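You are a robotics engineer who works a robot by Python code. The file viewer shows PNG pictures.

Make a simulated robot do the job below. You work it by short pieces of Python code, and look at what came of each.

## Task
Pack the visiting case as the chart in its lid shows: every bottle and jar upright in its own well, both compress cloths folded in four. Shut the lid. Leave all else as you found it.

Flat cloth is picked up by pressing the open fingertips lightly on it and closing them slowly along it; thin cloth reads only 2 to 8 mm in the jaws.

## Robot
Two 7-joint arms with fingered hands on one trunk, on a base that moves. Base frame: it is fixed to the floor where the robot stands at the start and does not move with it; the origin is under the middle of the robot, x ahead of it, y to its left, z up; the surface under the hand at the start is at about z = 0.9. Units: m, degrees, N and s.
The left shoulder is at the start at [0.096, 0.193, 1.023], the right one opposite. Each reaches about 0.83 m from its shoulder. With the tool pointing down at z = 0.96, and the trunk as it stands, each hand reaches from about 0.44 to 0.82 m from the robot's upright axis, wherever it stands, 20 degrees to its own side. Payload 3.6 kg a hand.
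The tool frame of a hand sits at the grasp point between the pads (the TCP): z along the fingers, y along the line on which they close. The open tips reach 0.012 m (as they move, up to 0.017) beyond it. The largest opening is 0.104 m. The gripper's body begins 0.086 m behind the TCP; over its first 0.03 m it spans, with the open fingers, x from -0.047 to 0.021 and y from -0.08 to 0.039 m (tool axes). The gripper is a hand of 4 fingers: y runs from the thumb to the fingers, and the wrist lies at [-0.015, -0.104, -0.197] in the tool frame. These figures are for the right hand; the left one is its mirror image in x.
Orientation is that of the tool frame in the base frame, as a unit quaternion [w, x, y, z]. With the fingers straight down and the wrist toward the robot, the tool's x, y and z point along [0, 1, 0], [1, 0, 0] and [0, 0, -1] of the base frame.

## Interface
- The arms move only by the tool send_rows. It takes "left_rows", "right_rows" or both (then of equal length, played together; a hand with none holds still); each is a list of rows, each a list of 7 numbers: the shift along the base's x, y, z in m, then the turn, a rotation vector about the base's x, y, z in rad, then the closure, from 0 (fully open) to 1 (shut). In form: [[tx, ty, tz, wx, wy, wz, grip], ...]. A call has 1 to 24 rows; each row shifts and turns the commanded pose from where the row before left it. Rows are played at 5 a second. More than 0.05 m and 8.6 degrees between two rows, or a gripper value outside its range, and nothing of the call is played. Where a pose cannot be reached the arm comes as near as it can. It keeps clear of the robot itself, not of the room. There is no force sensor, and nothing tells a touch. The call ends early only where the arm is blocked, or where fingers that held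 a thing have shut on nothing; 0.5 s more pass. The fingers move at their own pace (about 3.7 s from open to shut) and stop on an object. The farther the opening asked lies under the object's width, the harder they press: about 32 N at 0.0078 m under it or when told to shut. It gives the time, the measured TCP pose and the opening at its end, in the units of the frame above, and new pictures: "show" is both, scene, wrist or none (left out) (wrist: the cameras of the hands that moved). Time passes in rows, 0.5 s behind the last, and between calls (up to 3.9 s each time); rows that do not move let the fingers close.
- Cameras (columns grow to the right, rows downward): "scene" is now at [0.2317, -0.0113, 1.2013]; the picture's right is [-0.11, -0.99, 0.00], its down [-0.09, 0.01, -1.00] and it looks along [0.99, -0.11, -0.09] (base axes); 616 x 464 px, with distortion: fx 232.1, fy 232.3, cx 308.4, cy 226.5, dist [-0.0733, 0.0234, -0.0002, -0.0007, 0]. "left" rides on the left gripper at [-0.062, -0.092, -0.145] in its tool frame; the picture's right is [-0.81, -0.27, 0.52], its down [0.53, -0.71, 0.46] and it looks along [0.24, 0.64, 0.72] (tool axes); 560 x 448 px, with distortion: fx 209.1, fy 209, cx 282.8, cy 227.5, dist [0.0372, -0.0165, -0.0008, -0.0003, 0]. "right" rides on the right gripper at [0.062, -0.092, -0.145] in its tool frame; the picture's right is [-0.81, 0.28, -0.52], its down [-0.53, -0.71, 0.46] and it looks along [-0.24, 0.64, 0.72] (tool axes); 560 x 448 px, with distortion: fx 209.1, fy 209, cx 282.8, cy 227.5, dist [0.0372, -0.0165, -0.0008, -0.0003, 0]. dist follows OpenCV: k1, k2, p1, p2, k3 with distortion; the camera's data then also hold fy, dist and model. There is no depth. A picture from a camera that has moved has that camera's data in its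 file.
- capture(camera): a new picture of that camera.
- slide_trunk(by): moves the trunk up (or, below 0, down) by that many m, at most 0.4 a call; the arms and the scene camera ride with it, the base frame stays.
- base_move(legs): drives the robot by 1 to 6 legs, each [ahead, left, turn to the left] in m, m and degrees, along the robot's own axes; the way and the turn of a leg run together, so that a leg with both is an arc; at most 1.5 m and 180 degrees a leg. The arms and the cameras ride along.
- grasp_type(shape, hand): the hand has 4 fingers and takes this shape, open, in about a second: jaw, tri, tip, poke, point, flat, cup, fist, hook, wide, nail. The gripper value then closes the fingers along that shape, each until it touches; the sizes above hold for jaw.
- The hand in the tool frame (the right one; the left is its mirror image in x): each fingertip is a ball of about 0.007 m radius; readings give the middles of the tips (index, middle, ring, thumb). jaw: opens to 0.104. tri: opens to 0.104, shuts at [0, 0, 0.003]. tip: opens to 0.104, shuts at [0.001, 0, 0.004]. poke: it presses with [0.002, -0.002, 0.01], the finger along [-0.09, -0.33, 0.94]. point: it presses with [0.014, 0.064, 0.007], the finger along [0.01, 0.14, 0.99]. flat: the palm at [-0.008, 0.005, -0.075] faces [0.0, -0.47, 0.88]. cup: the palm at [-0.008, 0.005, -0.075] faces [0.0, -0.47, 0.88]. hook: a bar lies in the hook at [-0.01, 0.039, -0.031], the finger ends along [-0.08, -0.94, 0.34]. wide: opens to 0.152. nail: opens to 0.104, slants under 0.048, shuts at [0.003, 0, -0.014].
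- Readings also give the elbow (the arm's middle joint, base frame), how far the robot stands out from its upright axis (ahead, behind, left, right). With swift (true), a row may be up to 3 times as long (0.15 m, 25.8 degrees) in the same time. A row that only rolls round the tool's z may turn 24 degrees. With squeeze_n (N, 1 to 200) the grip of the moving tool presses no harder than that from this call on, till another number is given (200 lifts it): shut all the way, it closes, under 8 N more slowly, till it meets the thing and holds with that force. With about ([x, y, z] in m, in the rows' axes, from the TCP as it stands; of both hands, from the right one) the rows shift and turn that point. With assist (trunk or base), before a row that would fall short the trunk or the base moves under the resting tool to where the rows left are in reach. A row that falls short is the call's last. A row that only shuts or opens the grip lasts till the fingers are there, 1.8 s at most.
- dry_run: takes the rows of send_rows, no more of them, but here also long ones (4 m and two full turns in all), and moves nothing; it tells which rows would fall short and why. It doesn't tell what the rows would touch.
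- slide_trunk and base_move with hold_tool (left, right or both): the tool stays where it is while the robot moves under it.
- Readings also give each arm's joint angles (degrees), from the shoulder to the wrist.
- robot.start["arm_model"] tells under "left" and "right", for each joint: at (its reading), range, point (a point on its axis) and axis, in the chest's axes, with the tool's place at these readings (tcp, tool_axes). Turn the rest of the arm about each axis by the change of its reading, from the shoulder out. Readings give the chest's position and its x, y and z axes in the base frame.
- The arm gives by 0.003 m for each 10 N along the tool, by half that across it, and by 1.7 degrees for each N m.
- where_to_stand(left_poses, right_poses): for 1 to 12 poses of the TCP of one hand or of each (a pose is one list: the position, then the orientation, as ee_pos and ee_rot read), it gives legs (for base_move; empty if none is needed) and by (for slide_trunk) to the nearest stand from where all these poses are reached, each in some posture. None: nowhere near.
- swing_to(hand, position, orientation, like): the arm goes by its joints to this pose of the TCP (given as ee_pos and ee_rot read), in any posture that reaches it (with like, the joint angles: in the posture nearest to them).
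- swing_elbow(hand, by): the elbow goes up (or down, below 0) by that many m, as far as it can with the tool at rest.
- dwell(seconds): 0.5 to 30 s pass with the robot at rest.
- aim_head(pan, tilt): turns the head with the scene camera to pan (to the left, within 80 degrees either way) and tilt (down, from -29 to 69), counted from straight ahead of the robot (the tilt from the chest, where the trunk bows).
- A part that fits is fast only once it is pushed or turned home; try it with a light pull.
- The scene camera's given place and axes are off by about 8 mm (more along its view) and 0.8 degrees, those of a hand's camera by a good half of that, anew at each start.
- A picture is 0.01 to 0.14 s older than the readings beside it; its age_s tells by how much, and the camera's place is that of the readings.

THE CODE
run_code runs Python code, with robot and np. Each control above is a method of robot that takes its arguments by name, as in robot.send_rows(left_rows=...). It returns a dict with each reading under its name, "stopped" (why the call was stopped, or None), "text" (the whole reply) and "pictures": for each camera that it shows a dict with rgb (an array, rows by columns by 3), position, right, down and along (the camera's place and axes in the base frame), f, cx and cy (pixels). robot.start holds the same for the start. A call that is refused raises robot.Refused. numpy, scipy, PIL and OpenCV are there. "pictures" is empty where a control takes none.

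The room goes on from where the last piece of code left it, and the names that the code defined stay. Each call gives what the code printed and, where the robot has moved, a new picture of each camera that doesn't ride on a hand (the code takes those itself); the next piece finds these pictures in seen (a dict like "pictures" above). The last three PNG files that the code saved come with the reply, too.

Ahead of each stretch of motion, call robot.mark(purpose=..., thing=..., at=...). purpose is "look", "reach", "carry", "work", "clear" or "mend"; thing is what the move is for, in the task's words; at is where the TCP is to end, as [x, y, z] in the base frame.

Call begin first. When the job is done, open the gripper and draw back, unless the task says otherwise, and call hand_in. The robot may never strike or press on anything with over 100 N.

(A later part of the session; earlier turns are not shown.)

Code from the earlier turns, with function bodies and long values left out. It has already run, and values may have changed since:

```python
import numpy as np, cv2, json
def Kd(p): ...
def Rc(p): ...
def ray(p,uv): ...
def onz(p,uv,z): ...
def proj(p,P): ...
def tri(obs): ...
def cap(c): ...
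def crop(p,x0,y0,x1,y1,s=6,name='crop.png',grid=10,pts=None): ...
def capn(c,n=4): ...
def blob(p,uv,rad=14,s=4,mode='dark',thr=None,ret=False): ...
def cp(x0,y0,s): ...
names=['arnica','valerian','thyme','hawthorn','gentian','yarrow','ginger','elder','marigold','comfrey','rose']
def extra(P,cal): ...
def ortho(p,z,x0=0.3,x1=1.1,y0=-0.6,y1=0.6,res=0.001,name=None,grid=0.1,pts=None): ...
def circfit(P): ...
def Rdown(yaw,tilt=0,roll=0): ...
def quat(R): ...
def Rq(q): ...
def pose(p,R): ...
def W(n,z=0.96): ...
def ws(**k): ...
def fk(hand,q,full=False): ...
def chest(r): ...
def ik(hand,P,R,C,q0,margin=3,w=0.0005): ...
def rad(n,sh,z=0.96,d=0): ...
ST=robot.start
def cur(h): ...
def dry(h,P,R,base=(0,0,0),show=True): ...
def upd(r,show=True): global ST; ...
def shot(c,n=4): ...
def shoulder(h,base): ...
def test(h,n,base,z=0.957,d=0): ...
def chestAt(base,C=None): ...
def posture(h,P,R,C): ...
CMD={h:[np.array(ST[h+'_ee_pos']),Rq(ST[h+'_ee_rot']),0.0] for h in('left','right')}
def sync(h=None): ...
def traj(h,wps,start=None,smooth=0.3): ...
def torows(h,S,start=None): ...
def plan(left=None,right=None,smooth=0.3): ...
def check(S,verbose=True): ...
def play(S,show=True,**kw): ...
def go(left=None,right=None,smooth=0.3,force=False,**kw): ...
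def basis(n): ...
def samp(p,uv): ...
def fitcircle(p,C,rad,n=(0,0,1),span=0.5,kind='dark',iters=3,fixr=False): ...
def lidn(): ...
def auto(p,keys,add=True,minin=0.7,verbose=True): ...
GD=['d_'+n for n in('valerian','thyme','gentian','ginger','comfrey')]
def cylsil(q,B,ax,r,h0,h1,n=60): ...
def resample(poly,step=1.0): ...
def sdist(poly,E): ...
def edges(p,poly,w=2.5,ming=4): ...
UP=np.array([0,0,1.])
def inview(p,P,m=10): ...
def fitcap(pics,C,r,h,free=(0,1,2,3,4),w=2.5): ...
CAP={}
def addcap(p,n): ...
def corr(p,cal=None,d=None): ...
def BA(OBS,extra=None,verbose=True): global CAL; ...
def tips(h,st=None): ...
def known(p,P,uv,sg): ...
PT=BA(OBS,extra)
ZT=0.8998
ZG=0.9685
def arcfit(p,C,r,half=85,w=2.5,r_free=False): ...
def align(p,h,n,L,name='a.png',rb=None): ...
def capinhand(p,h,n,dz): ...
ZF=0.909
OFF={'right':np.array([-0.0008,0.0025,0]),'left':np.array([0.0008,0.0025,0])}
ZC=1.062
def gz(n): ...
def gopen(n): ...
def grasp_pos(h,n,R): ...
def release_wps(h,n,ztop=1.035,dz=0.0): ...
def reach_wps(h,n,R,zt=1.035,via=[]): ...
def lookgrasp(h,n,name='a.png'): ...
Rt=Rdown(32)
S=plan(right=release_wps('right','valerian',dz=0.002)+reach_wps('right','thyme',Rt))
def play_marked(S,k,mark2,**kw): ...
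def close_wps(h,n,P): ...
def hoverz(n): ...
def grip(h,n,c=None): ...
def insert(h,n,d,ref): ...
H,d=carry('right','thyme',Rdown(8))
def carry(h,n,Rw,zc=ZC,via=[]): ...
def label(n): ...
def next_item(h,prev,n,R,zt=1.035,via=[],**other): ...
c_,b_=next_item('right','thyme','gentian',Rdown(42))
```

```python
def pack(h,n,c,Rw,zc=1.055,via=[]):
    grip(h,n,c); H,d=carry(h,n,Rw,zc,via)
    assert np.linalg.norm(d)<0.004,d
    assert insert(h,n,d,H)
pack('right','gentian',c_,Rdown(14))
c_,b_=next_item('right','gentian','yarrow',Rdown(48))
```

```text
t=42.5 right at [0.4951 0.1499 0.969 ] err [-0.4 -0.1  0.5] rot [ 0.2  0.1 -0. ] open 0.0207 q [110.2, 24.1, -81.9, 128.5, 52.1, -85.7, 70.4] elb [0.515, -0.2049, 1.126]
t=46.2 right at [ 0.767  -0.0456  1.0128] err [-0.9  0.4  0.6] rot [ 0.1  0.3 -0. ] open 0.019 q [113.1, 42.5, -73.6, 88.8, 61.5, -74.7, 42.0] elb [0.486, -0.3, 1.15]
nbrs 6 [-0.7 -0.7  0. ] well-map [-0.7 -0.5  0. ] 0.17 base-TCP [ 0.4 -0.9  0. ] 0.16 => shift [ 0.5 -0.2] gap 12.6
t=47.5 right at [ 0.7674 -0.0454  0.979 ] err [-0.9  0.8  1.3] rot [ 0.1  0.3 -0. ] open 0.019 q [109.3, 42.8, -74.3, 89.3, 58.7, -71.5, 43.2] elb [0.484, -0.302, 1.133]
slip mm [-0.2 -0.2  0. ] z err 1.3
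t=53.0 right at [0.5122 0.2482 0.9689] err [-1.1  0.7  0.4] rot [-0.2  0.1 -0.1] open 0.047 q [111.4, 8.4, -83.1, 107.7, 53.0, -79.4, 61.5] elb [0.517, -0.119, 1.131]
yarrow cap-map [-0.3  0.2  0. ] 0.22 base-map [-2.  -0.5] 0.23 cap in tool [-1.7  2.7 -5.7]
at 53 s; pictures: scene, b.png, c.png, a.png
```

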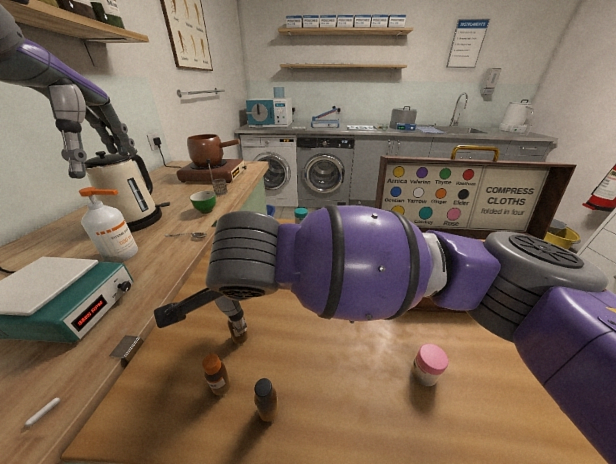

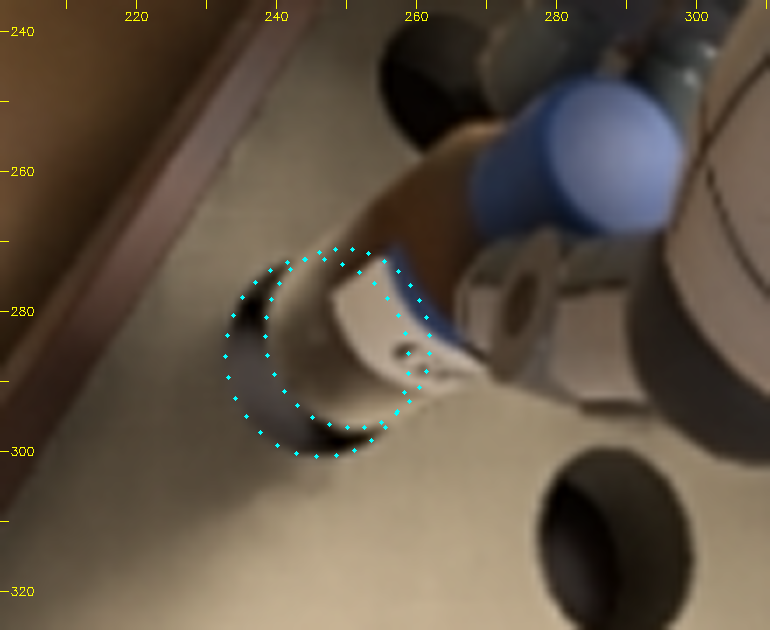

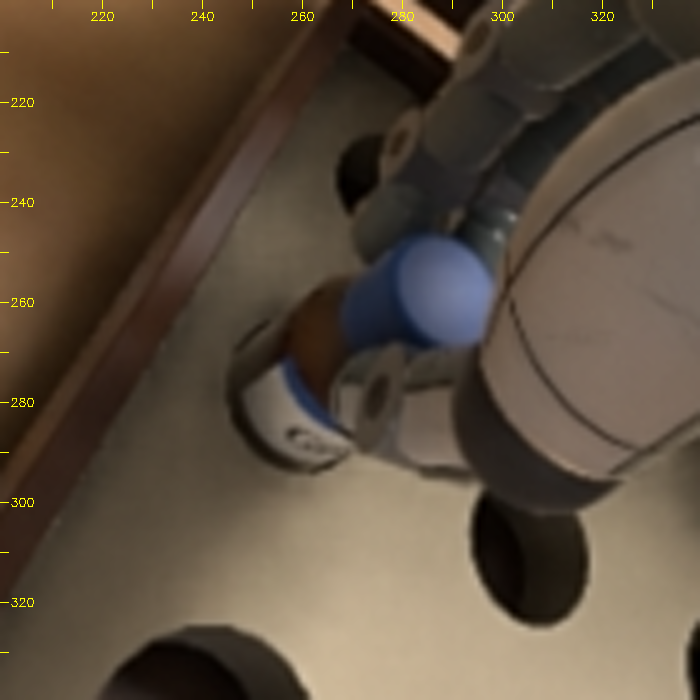

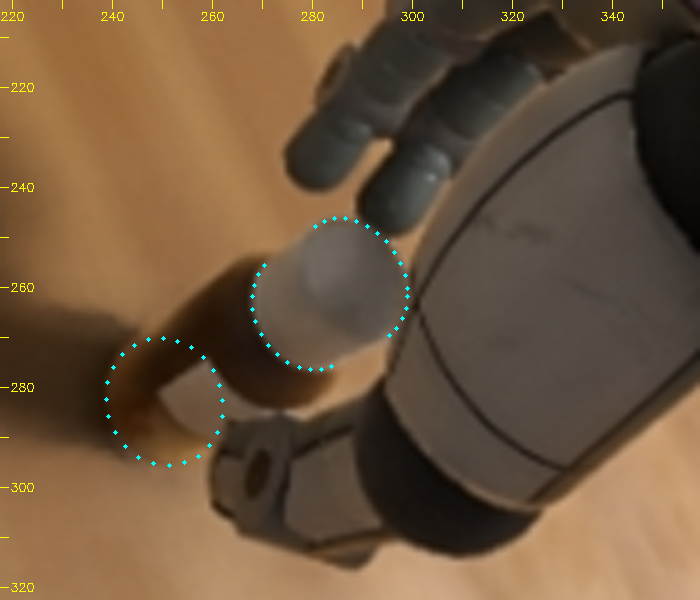

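```python
def front(n,R,z=1.06,back=0.075,side=0.015):
    w=PT['w_'+n]; return [([w[0]-back,w[1]+side,z],R,1,0.22)]
pack('right','yarrow',c_,Rdown(10),zc=1.06,via=front('yarrow',Rdown(18)))
c_,b_=next_item('right','yarrow','ginger',Rdown(55))
```

```text
t=56.1 right at [0.5124 0.248  0.969 ] err [-0.9  0.5  0.5] rot [-0.1  0.  -0.1] open 0.017 q [111.4, 8.4, -83.1, 107.8, 52.9, -79.4, 61.5] elb [0.517, -0.119, 1.131]
t=60.1 right at [ 0.7792 -0.1069  1.0135] err [0.5 0.2 1.2] rot [ 0.2 -0.1  0.2] open 0.0173 q [111.5, 48.6, -71.3, 87.8, 62.3, -73.5, 38.4] elb [0.468, -0.33, 1.147]
nbrs 5 [-0.7 -0.5  0. ] well-map [-1.  -0.3  0. ] 0.12 base-TCP [-0.2 -0.5  0. ] 0.18 => shift [-1.2 -0.3] gap 13.2
t=61.4 right at [ 0.778  -0.107   0.9786] err [0.3 0.4 0.9] rot [ 0.2 -0.1  0.2] open 0.0173 q [107.5, 49.2, -71.8, 88.7, 59.7, -70.1, 39.8] elb [0.465, -0.332, 1.131]
slip mm [-0.2 -0.1 -0. ] z err 0.9
t=67.6 right at [0.4275 0.2353 0.9688] err [ 0.7 -0.2  0.3] rot [-0.1 -0.1 -0. ] open 0.0458 q [110.5, 6.9, -83.7, 121.7, 51.7, -84.8, 68.0] elb [0.515, -0.111, 1.125]
ginger cap-map [-0.6  0.6  0. ] 0.13 base-map [-2.   0.6] 0.05 cap in tool [ 0.7  2.4 -5.7]
at 68 s; pictures: scene, b.png, c.png, a.png
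```

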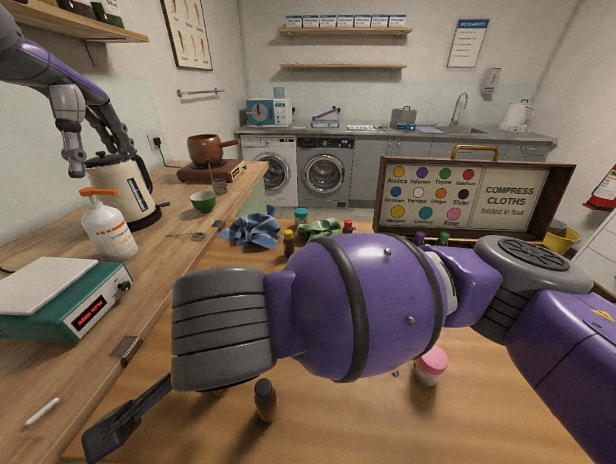

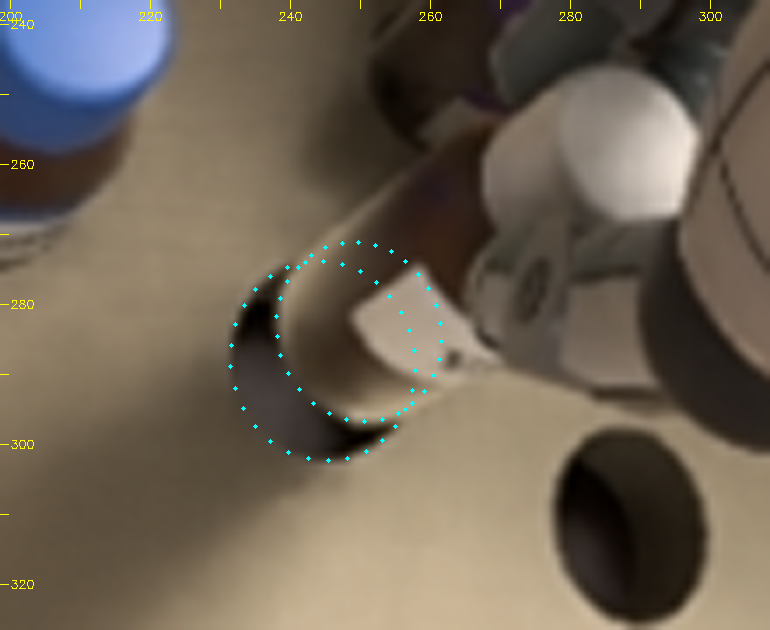

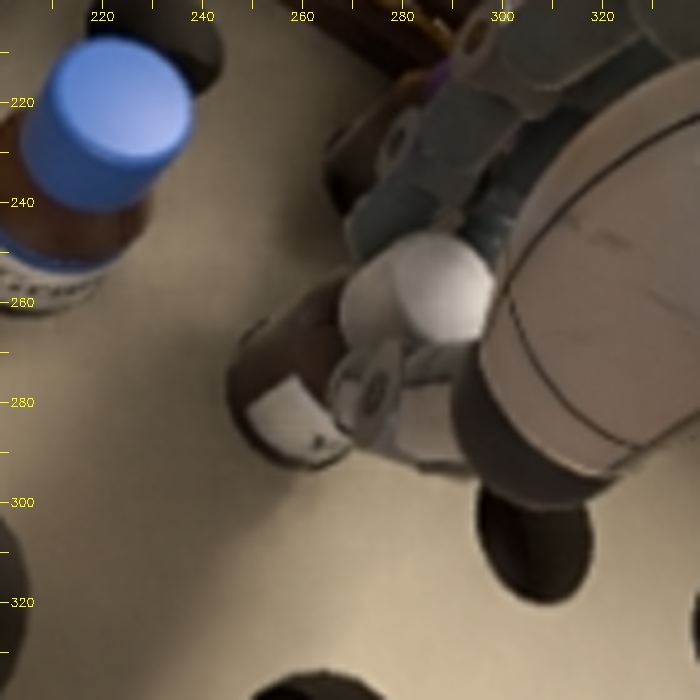

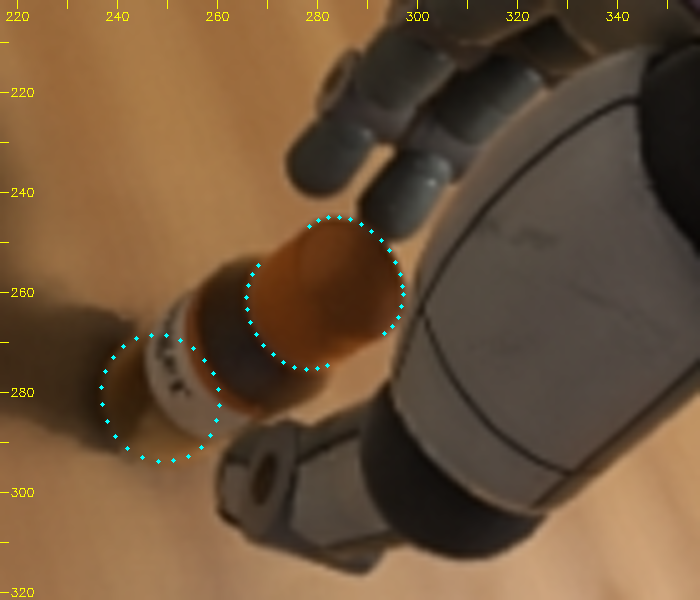

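```python
pack('right','ginger',c_,Rdown(8),zc=1.055,via=front('ginger',Rdown(15)))
for yaw in(62,70,50,80):
    if check(plan(right=release_wps('right','ginger')+reach_wps('right','elder',Rdown(yaw)))): break
print(yaw)
c_,b_=next_item('right','ginger','elder',Rdown(yaw))
```

```text
t=70.5 right at [0.4263 0.2363 0.9689] err [0.8 0.1 0.4] rot [-0.  -0.1 -0. ] open 0.0218 q [110.5, 6.6, -83.8, 121.7, 51.6, -84.9, 68.2] elb [0.515, -0.109, 1.125]
t=74.9 right at [ 0.7903 -0.1683  1.0125] err [0.7 0.  0.2] rot [-0.2 -0.   0.3] open 0.0205 q [108.2, 53.0, -65.9, 84.1, 63.3, -73.0, 30.7] elb [0.453, -0.35, 1.139]
nbrs 4 [-0.8 -0.4  0. ] well-map [-1.  -0.5  0. ] 0.1 base-TCP [1. 0. 0.] 0.14 => shift [-2.4 -0.3] gap 12.2
t=76.1 right at [ 0.7885 -0.1683  0.9786] err [0.9 0.3 0.9] rot [-0.2 -0.   0.3] open 0.0205 q [105.8, 54.1, -68.7, 85.3, 62.2, -68.5, 32.7] elb [0.448, -0.354, 1.129]
slip mm [ 0.   0.1 -0. ] z err 0.9
62
t=82.0 right at [0.4161 0.1491 0.9679] err [ 1.   0.1 -0.6] rot [-0.1 -0.1  0.2] open 0.0456 q [107.3, 23.3, -80.2, 138.3, 54.8, -82.9, 60.4] elb [0.514, -0.201, 1.111]
elder cap-map [0.2 0.2 0. ] 0.2 base-map [-1.2 -0.7] 0.16 cap in tool [-0.1  2.2 -6.6]
at 82 s; pictures: scene, b.png, c.png, a.png
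```

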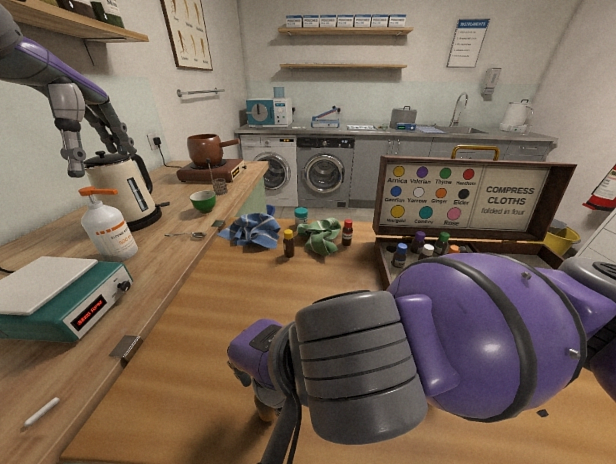

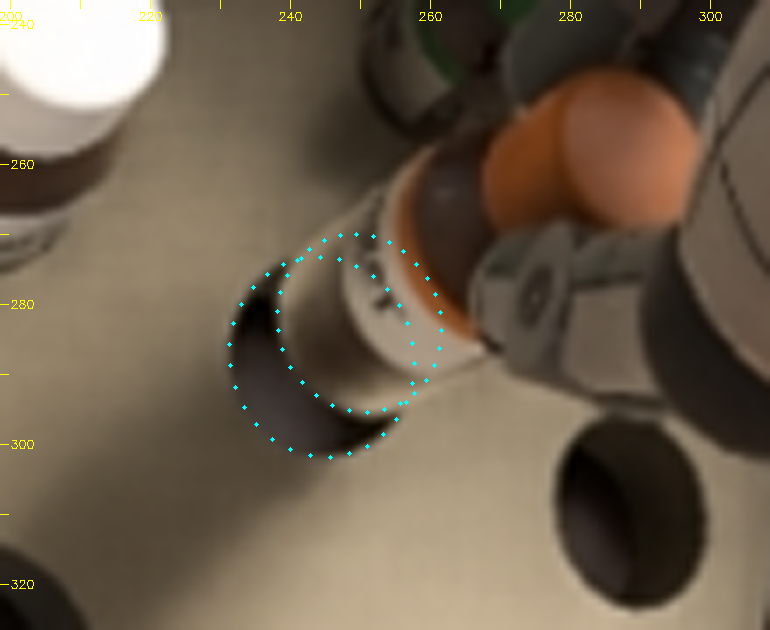

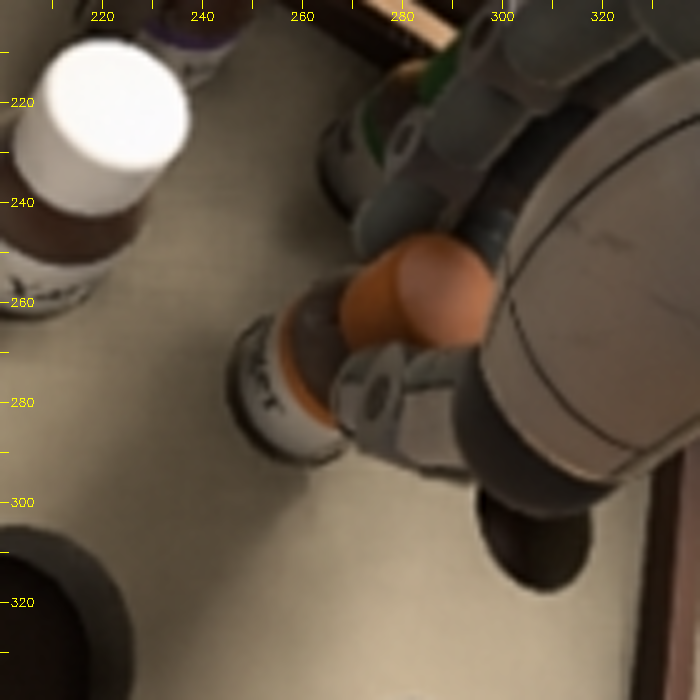

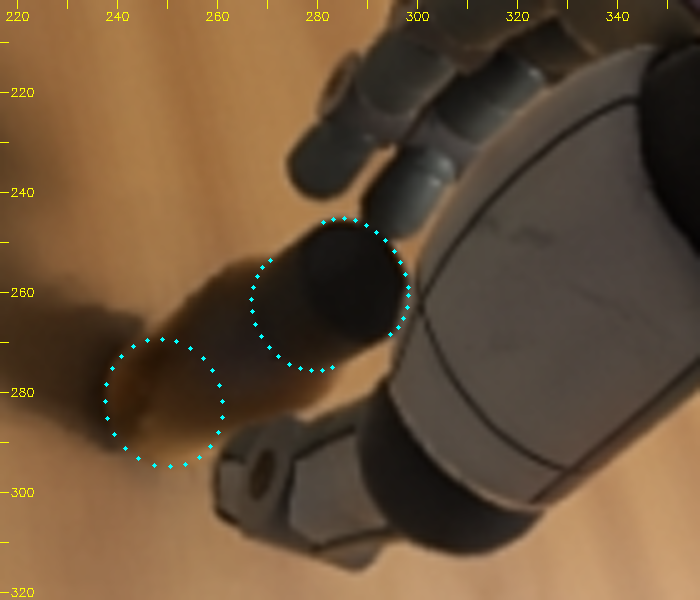

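```python
def gz(n): return ZG if n in names[:8] else 0.950
OFFJ=np.array([-0.0005,0.002,0])
pack('right','elder',c_,Rdown(8),zc=1.05,via=front('elder',Rdown(15),z=1.055))
for yaw in(70,60,80,50):
    Rr=Rdown(yaw)
    S=plan(right=release_wps('right','elder')+reach_wps('right','rose',Rr,zt=1.02)+[(np.r_[CAP['rose'][:2],1.02],None,None,0.2),(W('w_rose',1.02),Rdown(85),None,0.2),(W('w_rose',0.959),Rdown(85),None,0.2)])
    if check(S): break
print(yaw)
c_,b_=next_item('right','elder','rose',Rr,zt=1.02)
```

```text
t=85.2 right at [0.4163 0.1491 0.9684] err [ 1.2  0.1 -0.1] rot [-0.1 -0.2  0.1] open 0.0206 q [107.3, 23.3, -80.2, 138.4, 54.8, -83.0, 60.5] elb [0.514, -0.201, 1.111]
t=89.5 right at [ 0.8018 -0.2293  1.0119] err [ 1.1  0.1 -0.4] rot [0.1 0.1 0. ] open 0.0187 q [106.7, 56.4, -62.9, 77.2, 67.1, -70.4, 20.4] elb [0.441, -0.364, 1.138]
nbrs 3 [-0.6 -0.5  0. ] well-map [-0.9 -0.6  0. ] 0.18 base-TCP [0.1 0.6 0. ] 0.17 => shift [-1.8 -1.5] gap 11.6
t=90.8 right at [ 0.8    -0.2297  0.9782] err [0.9 0.9 0.5] rot [ 0.1 -0.1  0.1] open 0.0184 q [102.4, 57.2, -63.1, 78.5, 65.8, -66.3, 21.6] elb [0.435, -0.368, 1.125]
slip mm [ 0.3 -0.1  0. ] z err 0.5
70
t=96.5 right at [ 0.5287 -0.0852  0.9492] err [ 0.9  0.8 -0.8] rot [0.1 0.3 0.1] open 0.0616 q [88.9, 76.0, -61.6, 130.9, 89.9, -57.6, -8.4] elb [0.352, -0.432, 1.128]
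rose cap-map [-0.5  0.7  0. ] 0.27 base-map [-0.9 -1. ] 0.19 cap in tool [ 0.4  2.  -3.1]
at 96 s; pictures: scene, b.png, c.png, a.png
```

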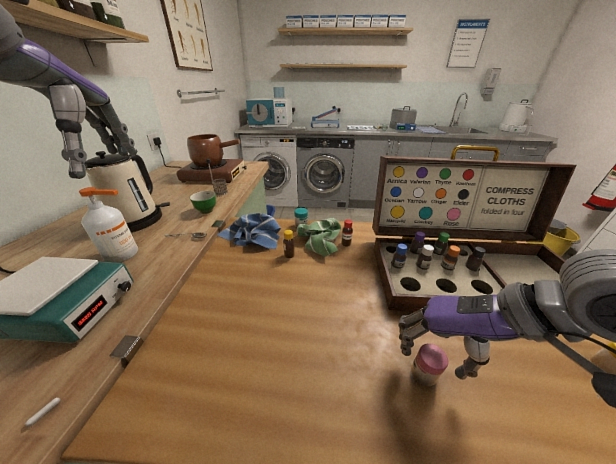

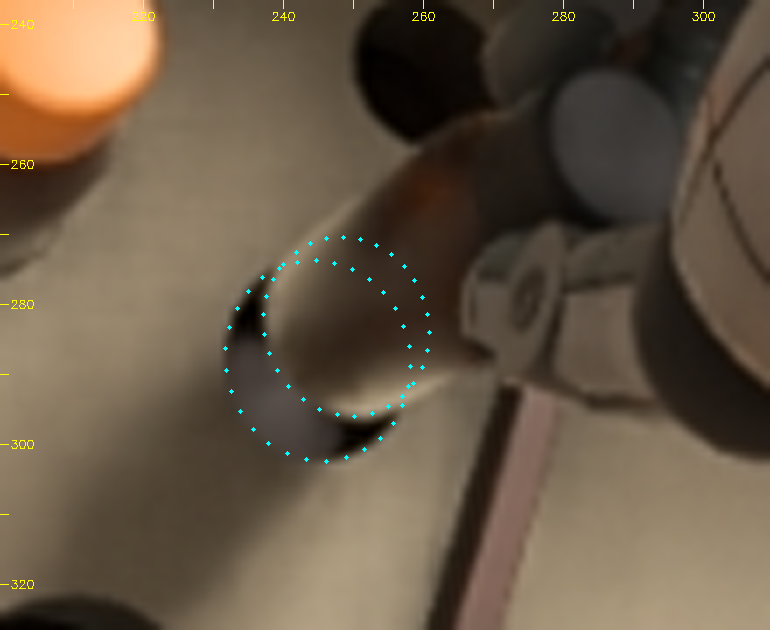

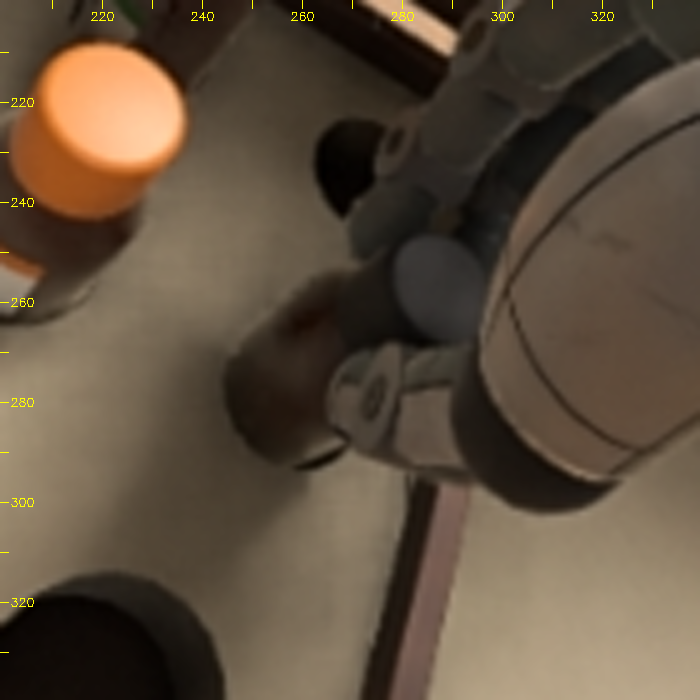

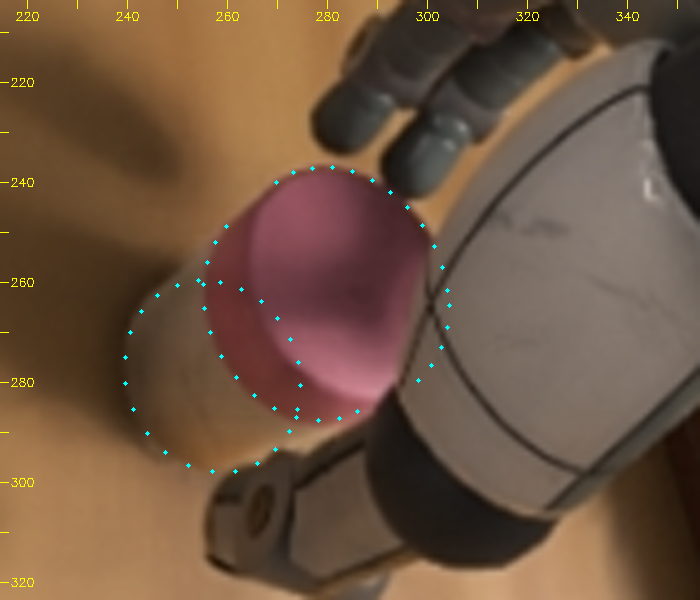

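```python
grip('right','rose',c_)
H,d=carry('right','rose',Rdown(88),zc=1.02)
```

```text
t=99.4 right at [ 0.5278 -0.0854  0.9493] err [ 1.3  0.7 -0.7] rot [0.1 0.3 0.1] open 0.0364 q [88.8, 76.2, -61.6, 131.1, 90.0, -57.4, -8.3] elb [0.351, -0.432, 1.128]
t=102.2 right at [ 0.734  -0.2282  0.9928] err [ 0.8  0.3 -1. ] rot [-0.2  0.   0.2] open 0.0363 q [107.1, 50.1, -58.7, 51.1, 106.3, -95.1, -75.6] elb [0.461, -0.338, 1.137]
nbrs 1 [-1. -1.  0.] well-map [-0.6 -0.1  0. ] 0.08 base-TCP [0.8 0.5 0. ] 0.19 => shift [-2.1 -0.5] gap 11.0
at 102 s; pictures: scene, b.png
```

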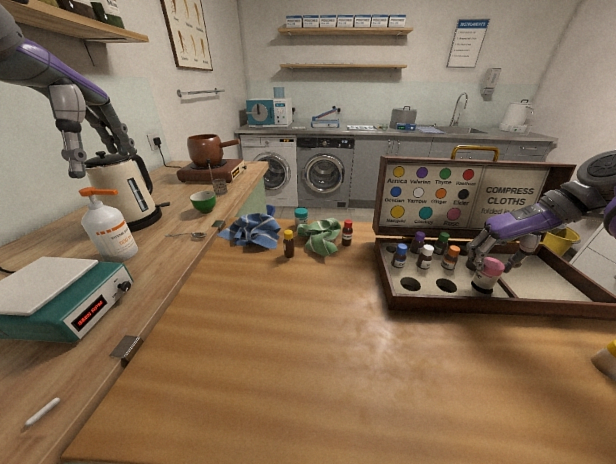

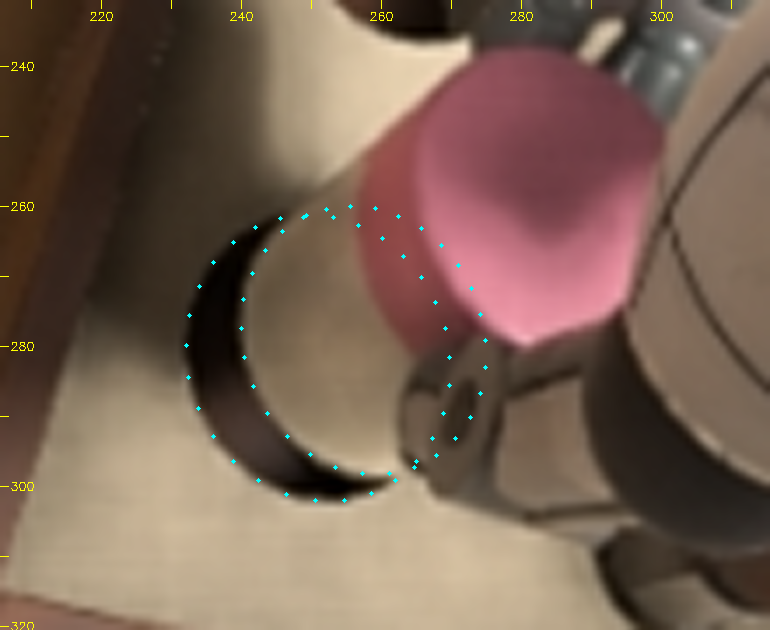

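```python
assert insert('right','rose',d,H)
c_,b_=next_item('right','rose','marigold',Rdown(55),zt=1.02)
```

```text
t=103.5 right at [ 0.7324 -0.228   0.9591] err [ 1.   1.  -0.1] rot [-0.2  0.   0.1] open 0.0363 q [102.6, 50.6, -58.0, 52.4, 106.2, -91.8, -77.3] elb [0.457, -0.341, 1.121]
slip mm [ 0.2  0.2 -0. ] z err -0.1
t=108.5 right at [ 0.6125 -0.3987  0.9488] err [ 0.9  0.2 -1.2] rot [ 0.   0.  -0.2] open 0.0627 q [86.6, 92.9, -63.3, 82.3, 125.0, -65.8, -63.9] elb [0.278, -0.462, 1.17]
marigold cap-map [-0.4  0.9  0. ] 0.21 base-map [-1.3 -0.1] 0.13 cap in tool [ 0.7  2.3 -4. ]
at 109 s; pictures: scene, c.png, a.png
```

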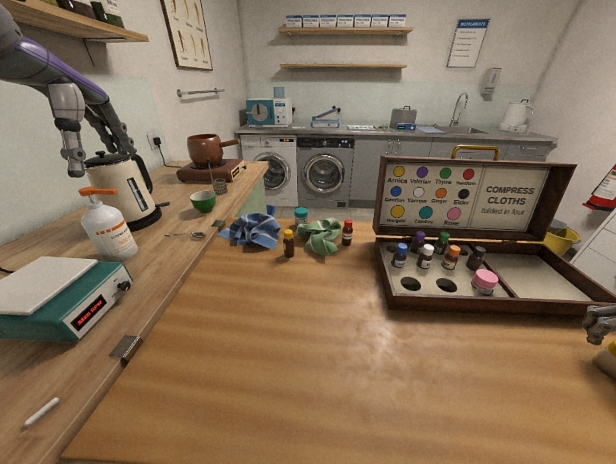

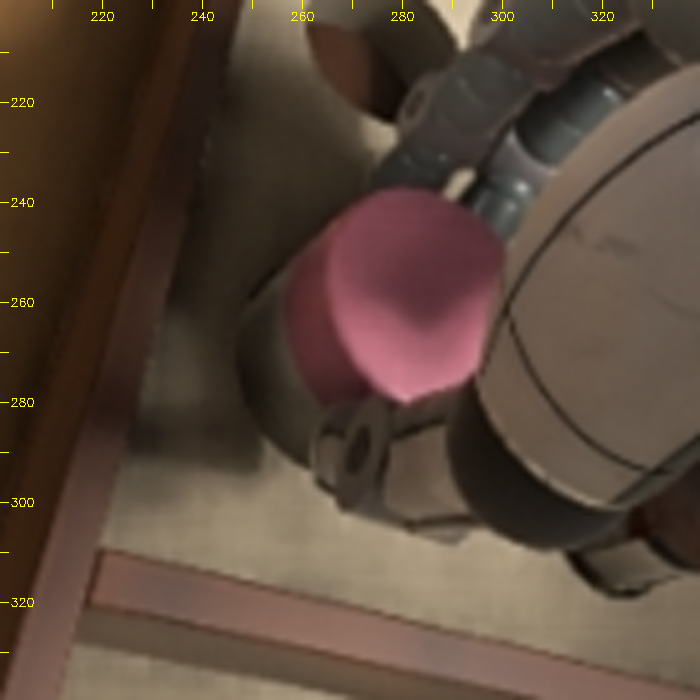

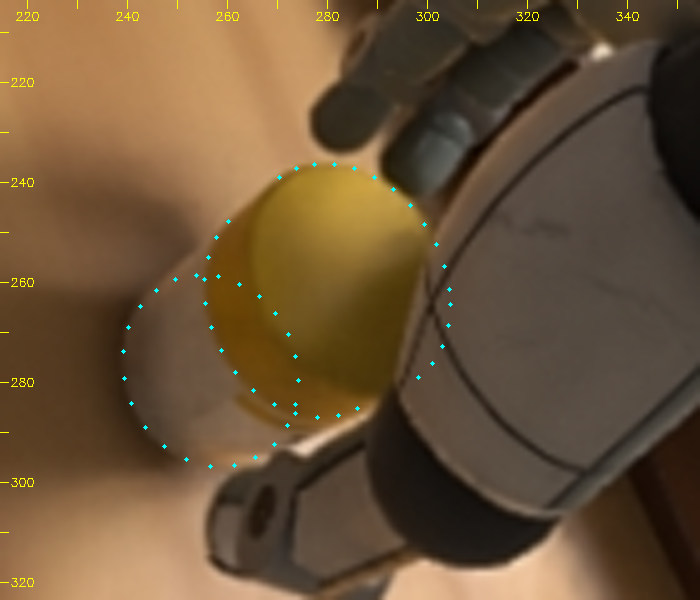

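```python
pack('right','marigold',c_,Rdown(85),zc=1.025)
P=CMD['right'][0]
robot.mark(purpose='clear',thing='Marigold jar',at=[0.70,-0.03,1.08])
go(right=release_wps('right','marigold',ztop=1.02)+[([0.70,-0.03,1.08],Rdown(35),0.55,0.15)])
robot.mark(purpose='look',thing='gap between the body and the table',at=[0.70,-0.03,1.08])
r=upd(robot.aim_head(pan=0,tilt=64),False)
S7=shot('scene');print(S7['position'],S7['along'])
crop(S7,0,0,616,464,2,'a.png',grid=20)
```

```text
t=110.9 right at [ 0.6112 -0.398   0.9489] err [ 0.9  0.2 -1.1] rot [-0.1 -0.1 -0.2] open 0.0373 q [86.5, 93.2, -63.4, 82.7, 125.1, -65.5, -63.7] elb [0.277, -0.462, 1.17]
t=114.4 right at [ 0.7056 -0.0705  0.9928] err [ 0.5  0.3 -1. ] rot [-0.  -0.2 -0. ] open 0.0367 q [103.7, 46.3, -60.6, 77.8, 102.6, -80.1, -46.6] elb [0.4711, -0.321, 1.119]
nbrs 1 [-0.3 -0.3  0. ] well-map [-0.4 -0.1  0. ] 0.08 base-TCP [0.9 0.8 0. ] 0.19 => shift [-1.8 -0.9] gap 11.0
t=115.8 right at [ 0.7043 -0.0708  0.9587] err [ 0.8  0.8 -0.5] rot [ 0.1 -0.2 -0. ] open 0.037 q [99.7, 46.7, -60.7, 78.5, 101.4, -76.9, -48.4] elb [0.466, -0.324, 1.103]
slip mm [ 0.1 -0.1  0. ] z err -0.5
t=120.1 right at [ 0.7005 -0.03    1.0794] err [ 0.5  0.  -0.6] rot [ 0.1  0.1 -0. ] open 0.0479 q [116.2, 47.3, -66.3, 99.1, 76.0, -78.6, 25.5] elb [0.473, -0.324, 1.168]
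[0.2643 0.0493 1.2522] [ 0.4327  0.0767 -0.8983]
at 121 s; pictures: scene, b.png, c.png, a.png
```

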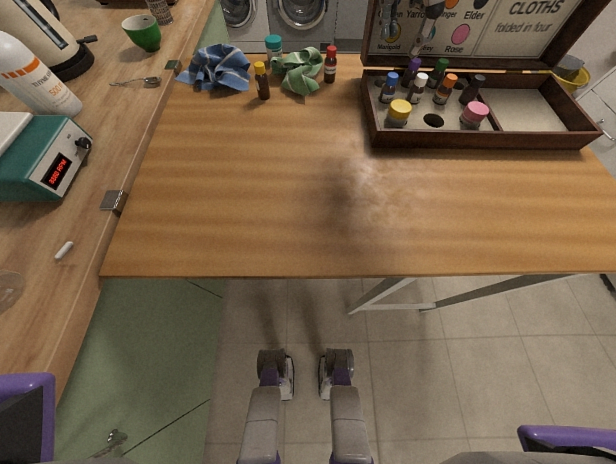

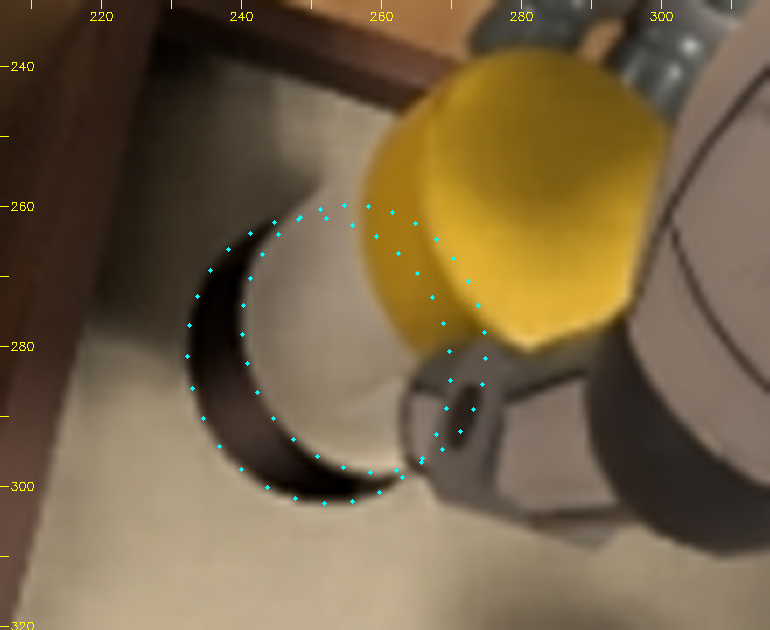

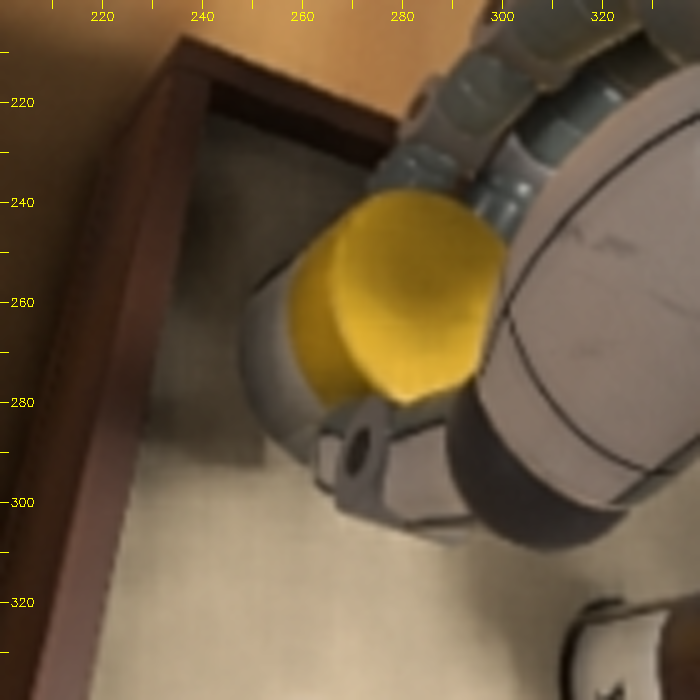

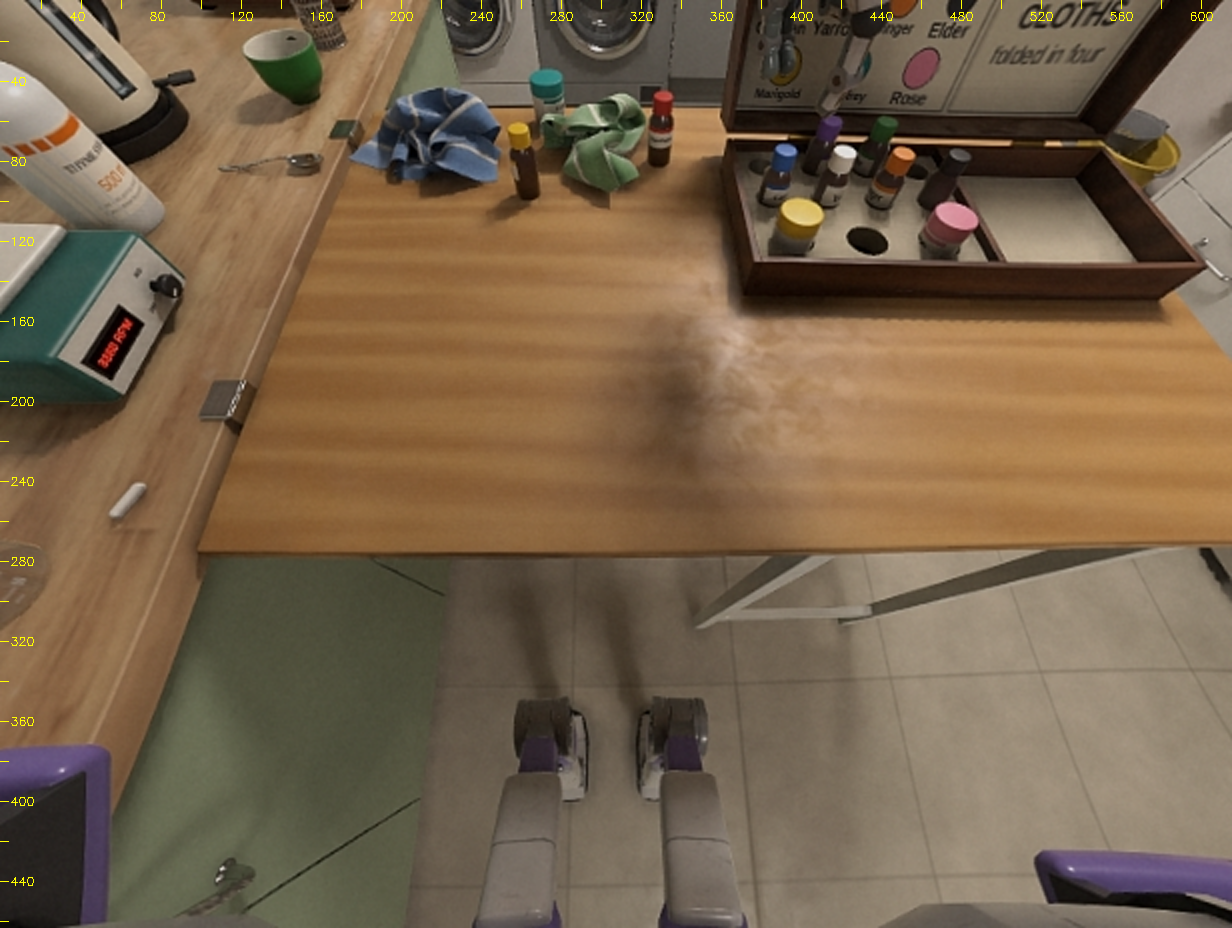

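```python
robot.mark(purpose='reach',thing='Hawthorn bottle (step closer)',at=[0.83,0.085,1.08])
upd(robot.aim_head(pan=0,tilt=38),False)
r=upd(robot.base_move(legs=[[0.15,0.085,0]])); sync()
print(r['robot x, y, heading'])
S8=shot('scene');R4=shot('right');L3=shot('left')
crop(S8,170,140,400,280,5,'a.png')
crop(R4,0,0,560,448,2,'b.png',grid=20)
crop(L3,280,100,560,340,4,'c.png',grid=20)
```

```text
t 124.6 stopped: None
left [0.6844, 0.5499, 1.2194] [0.0, 0.574, 0.819, -0.002] open 0.1037 q [145.8, 64.0, -77.2, 96.7, 81.6, -98.1, 39.8] elb [0.3669, 0.621, 1.245]
right [0.8347, 0.0798, 1.0789] [-0.001, 0.462, 0.887, 0.0] open 0.0479 q [116.2, 47.2, -66.3, 99.1, 76.0, -78.6, 25.4] elb [0.606, -0.214, 1.168]
[0.2396, 0.1283, 10.0]
at 125 s; pictures: scene, a.png, b.png, c.png
```

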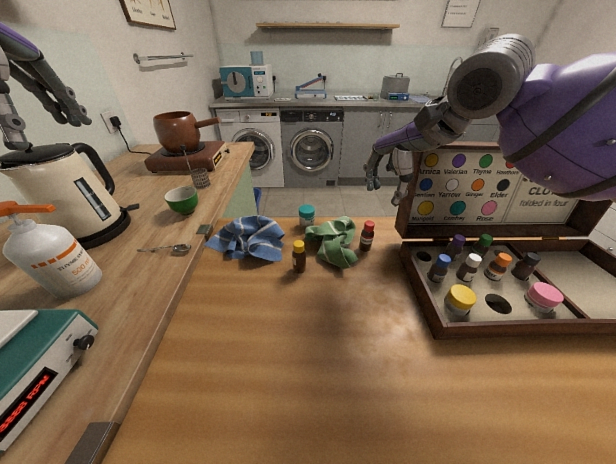

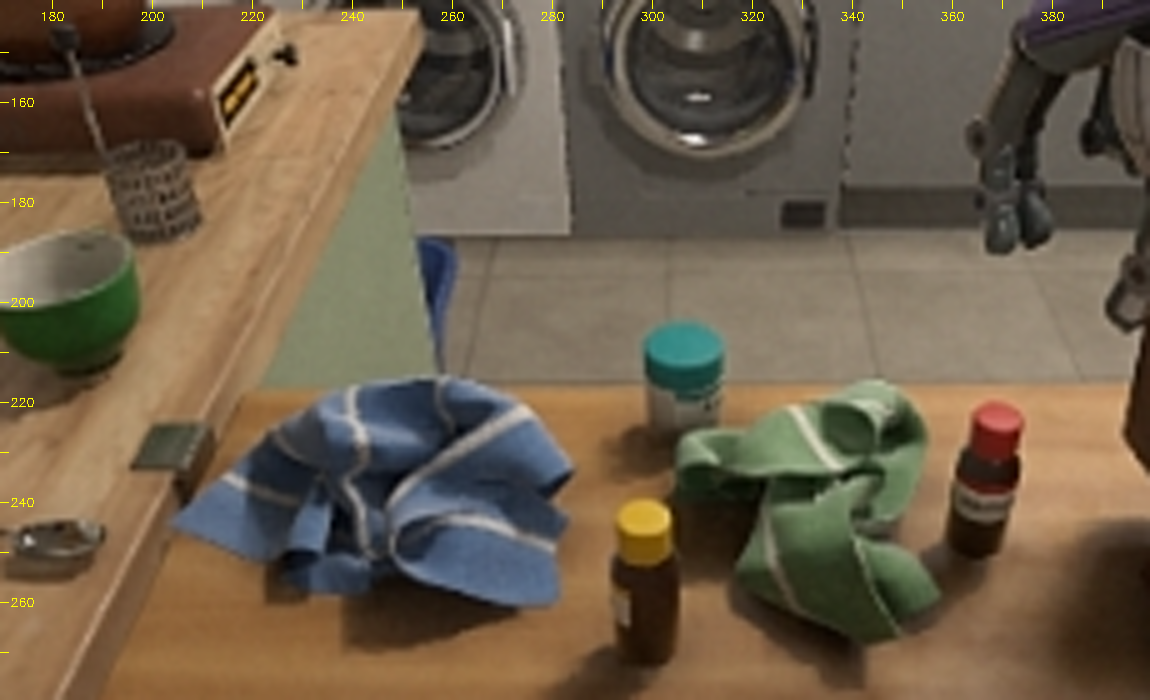

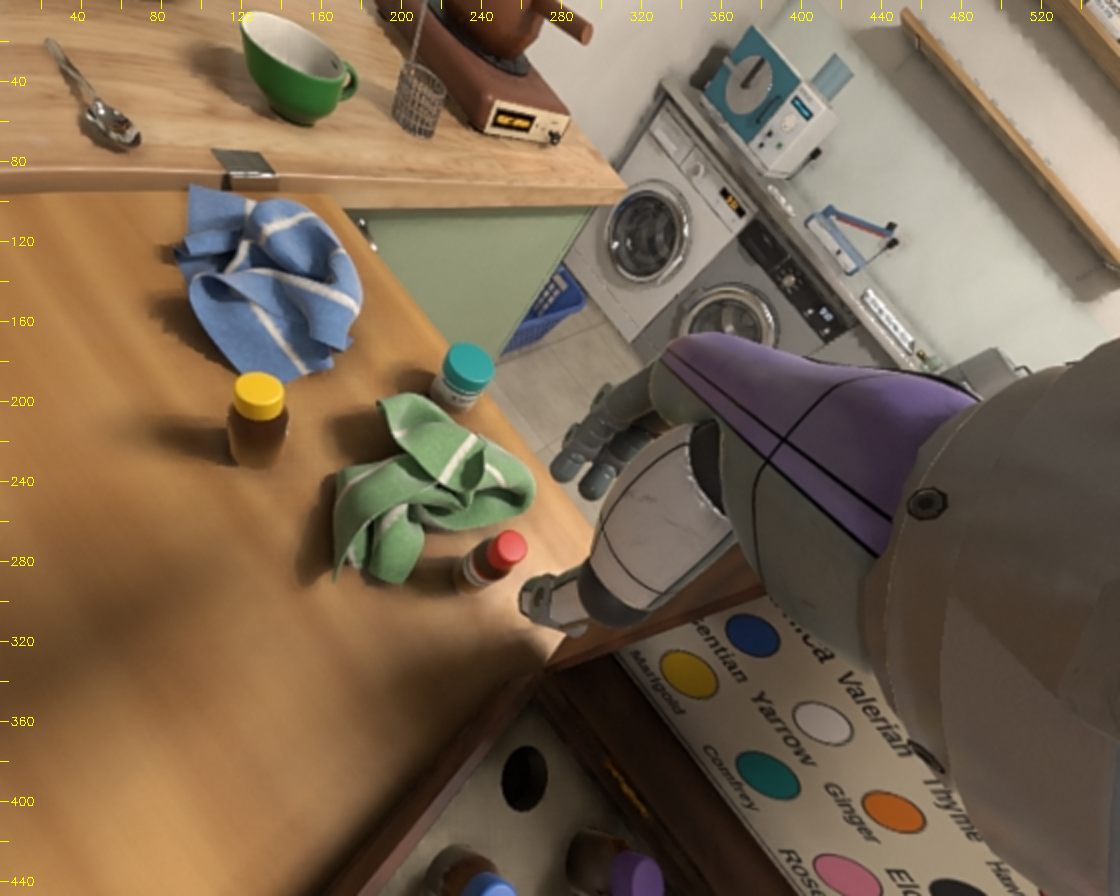

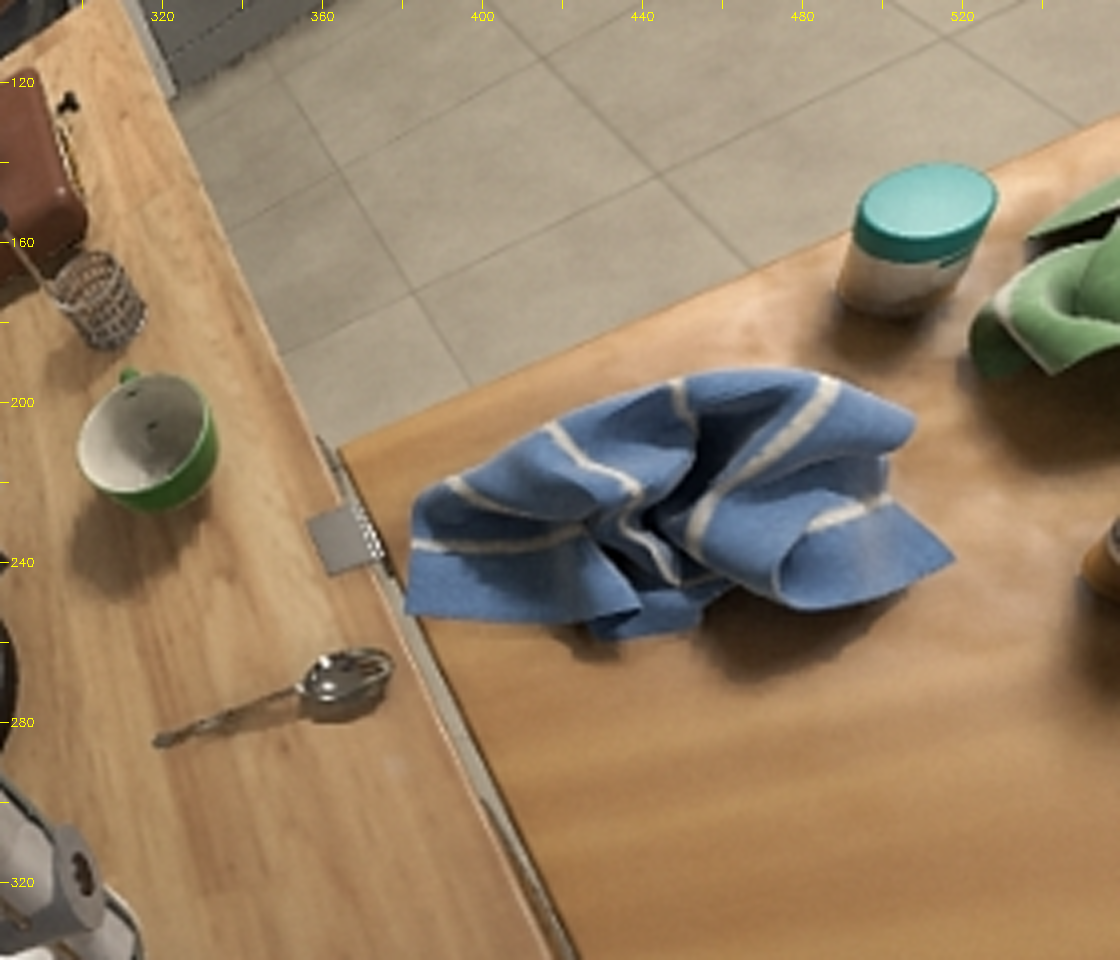

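```python
o=auto(S8,['w_comfrey','w_arnica']+GD,add=False)
o=auto(R4,['w_arnica','d_gentian','d_comfrey','d_ginger'],add=False)
for n,ps in(('hawthorn',[S8,R4]),('arnica',[S8,R4]),('comfrey',[S8,R4,L3])):
    big=n in names[8:]
    x,e=fitcap(ps,CAP[n],0.0207 if big else 0.0111,0.0155 if big else 0.0165,free=(0,1)); print(n,((x[:3]-CAP[n])*1000).round(1),e)
Rh=Rdown(25);P=grasp_pos('right','hawthorn',Rh)
robot.mark(purpose='reach',thing='Hawthorn bottle',at=P.tolist())
go(right=[([P[0],P[1],1.02],Rh,0.55,0.12),(P+UP*0.015,Rh,0.55,0.1),(P,Rh,0.55,0.06)],left=[([0.66,0.47,1.18],Rdown(0),0,0.1)])
c_,b_=lookgrasp('right','hawthorn')
R5=shot('right');L4=shot('left')
crop(R5,0,0,300,300,4,'b.png',grid=20)
crop(L4,280,100,560,340,4,'c.png',grid=20)
```

```text
scene w_comfrey [-0.8 -0.2  0. ] r 21.9 in 1.0 
scene w_arnica [-0.9 -0.2  0. ] r 15.7 in 0.83 
scene d_valerian [-0.  -0.6 -0.6] r 16.1 in 1.0 
scene d_thyme [ 0.1 -0.7 -0.4] r 15.9 in 1.0 
scene d_gentian [-0.  -0.4 -0.4] r 15.9 in 1.0 
scene d_ginger [ 0.1 -0.8 -0.4] r 16.4 in 1.0 
scene d_comfrey [-0.1 -0.4 -0.8] r 20.5 in 0.98 
right w_arnica [-0.9 -0.7  0. ] r 15.9 in 1.0 
right d_gentian [ 0.1 -1.  -0.5] r 15.7 in 1.0 
right d_comfrey [ 0.1 -1.2 -0.9] r 20.3 in 1.0 
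right d_ginger [ 0.2 -1.9 -0.8] r 16.2 in 0.73 
hawthorn [-0.8 -0.2  0. ] 0.1888138320378297
arnica [-0.7 -0.3  0. ] 0.13999728975265202
comfrey [-0.6 -0.6  0. ] 0.2258611319966624
t=126.5 left at [0.6591 0.4697 1.1802] err [-0.9 -0.3  0.2] rot [ 0.1 -0.2  0.3] open 0.1037 q [140.2, 67.8, -73.6, 112.6, 89.8, -90.4, 36.3] elb [0.355, 0.63, 1.225]
t=126.5 right at [0.866  0.089  0.9689] err [-0.3  0.2  0.4] rot [0.1 0.1 0.1] open 0.0479 q [106.4, 44.5, -72.6, 96.5, 60.9, -69.3, 37.1] elb [0.611, -0.2009, 1.1219]
hawthorn cap-map [-0.6 -0.1  0. ] 0.16 base-map [-2.  -0.3] 0.14 cap in tool [-1.   2.1 -5.8]
at 127 s; pictures: scene, a.png, b.png, c.png
```

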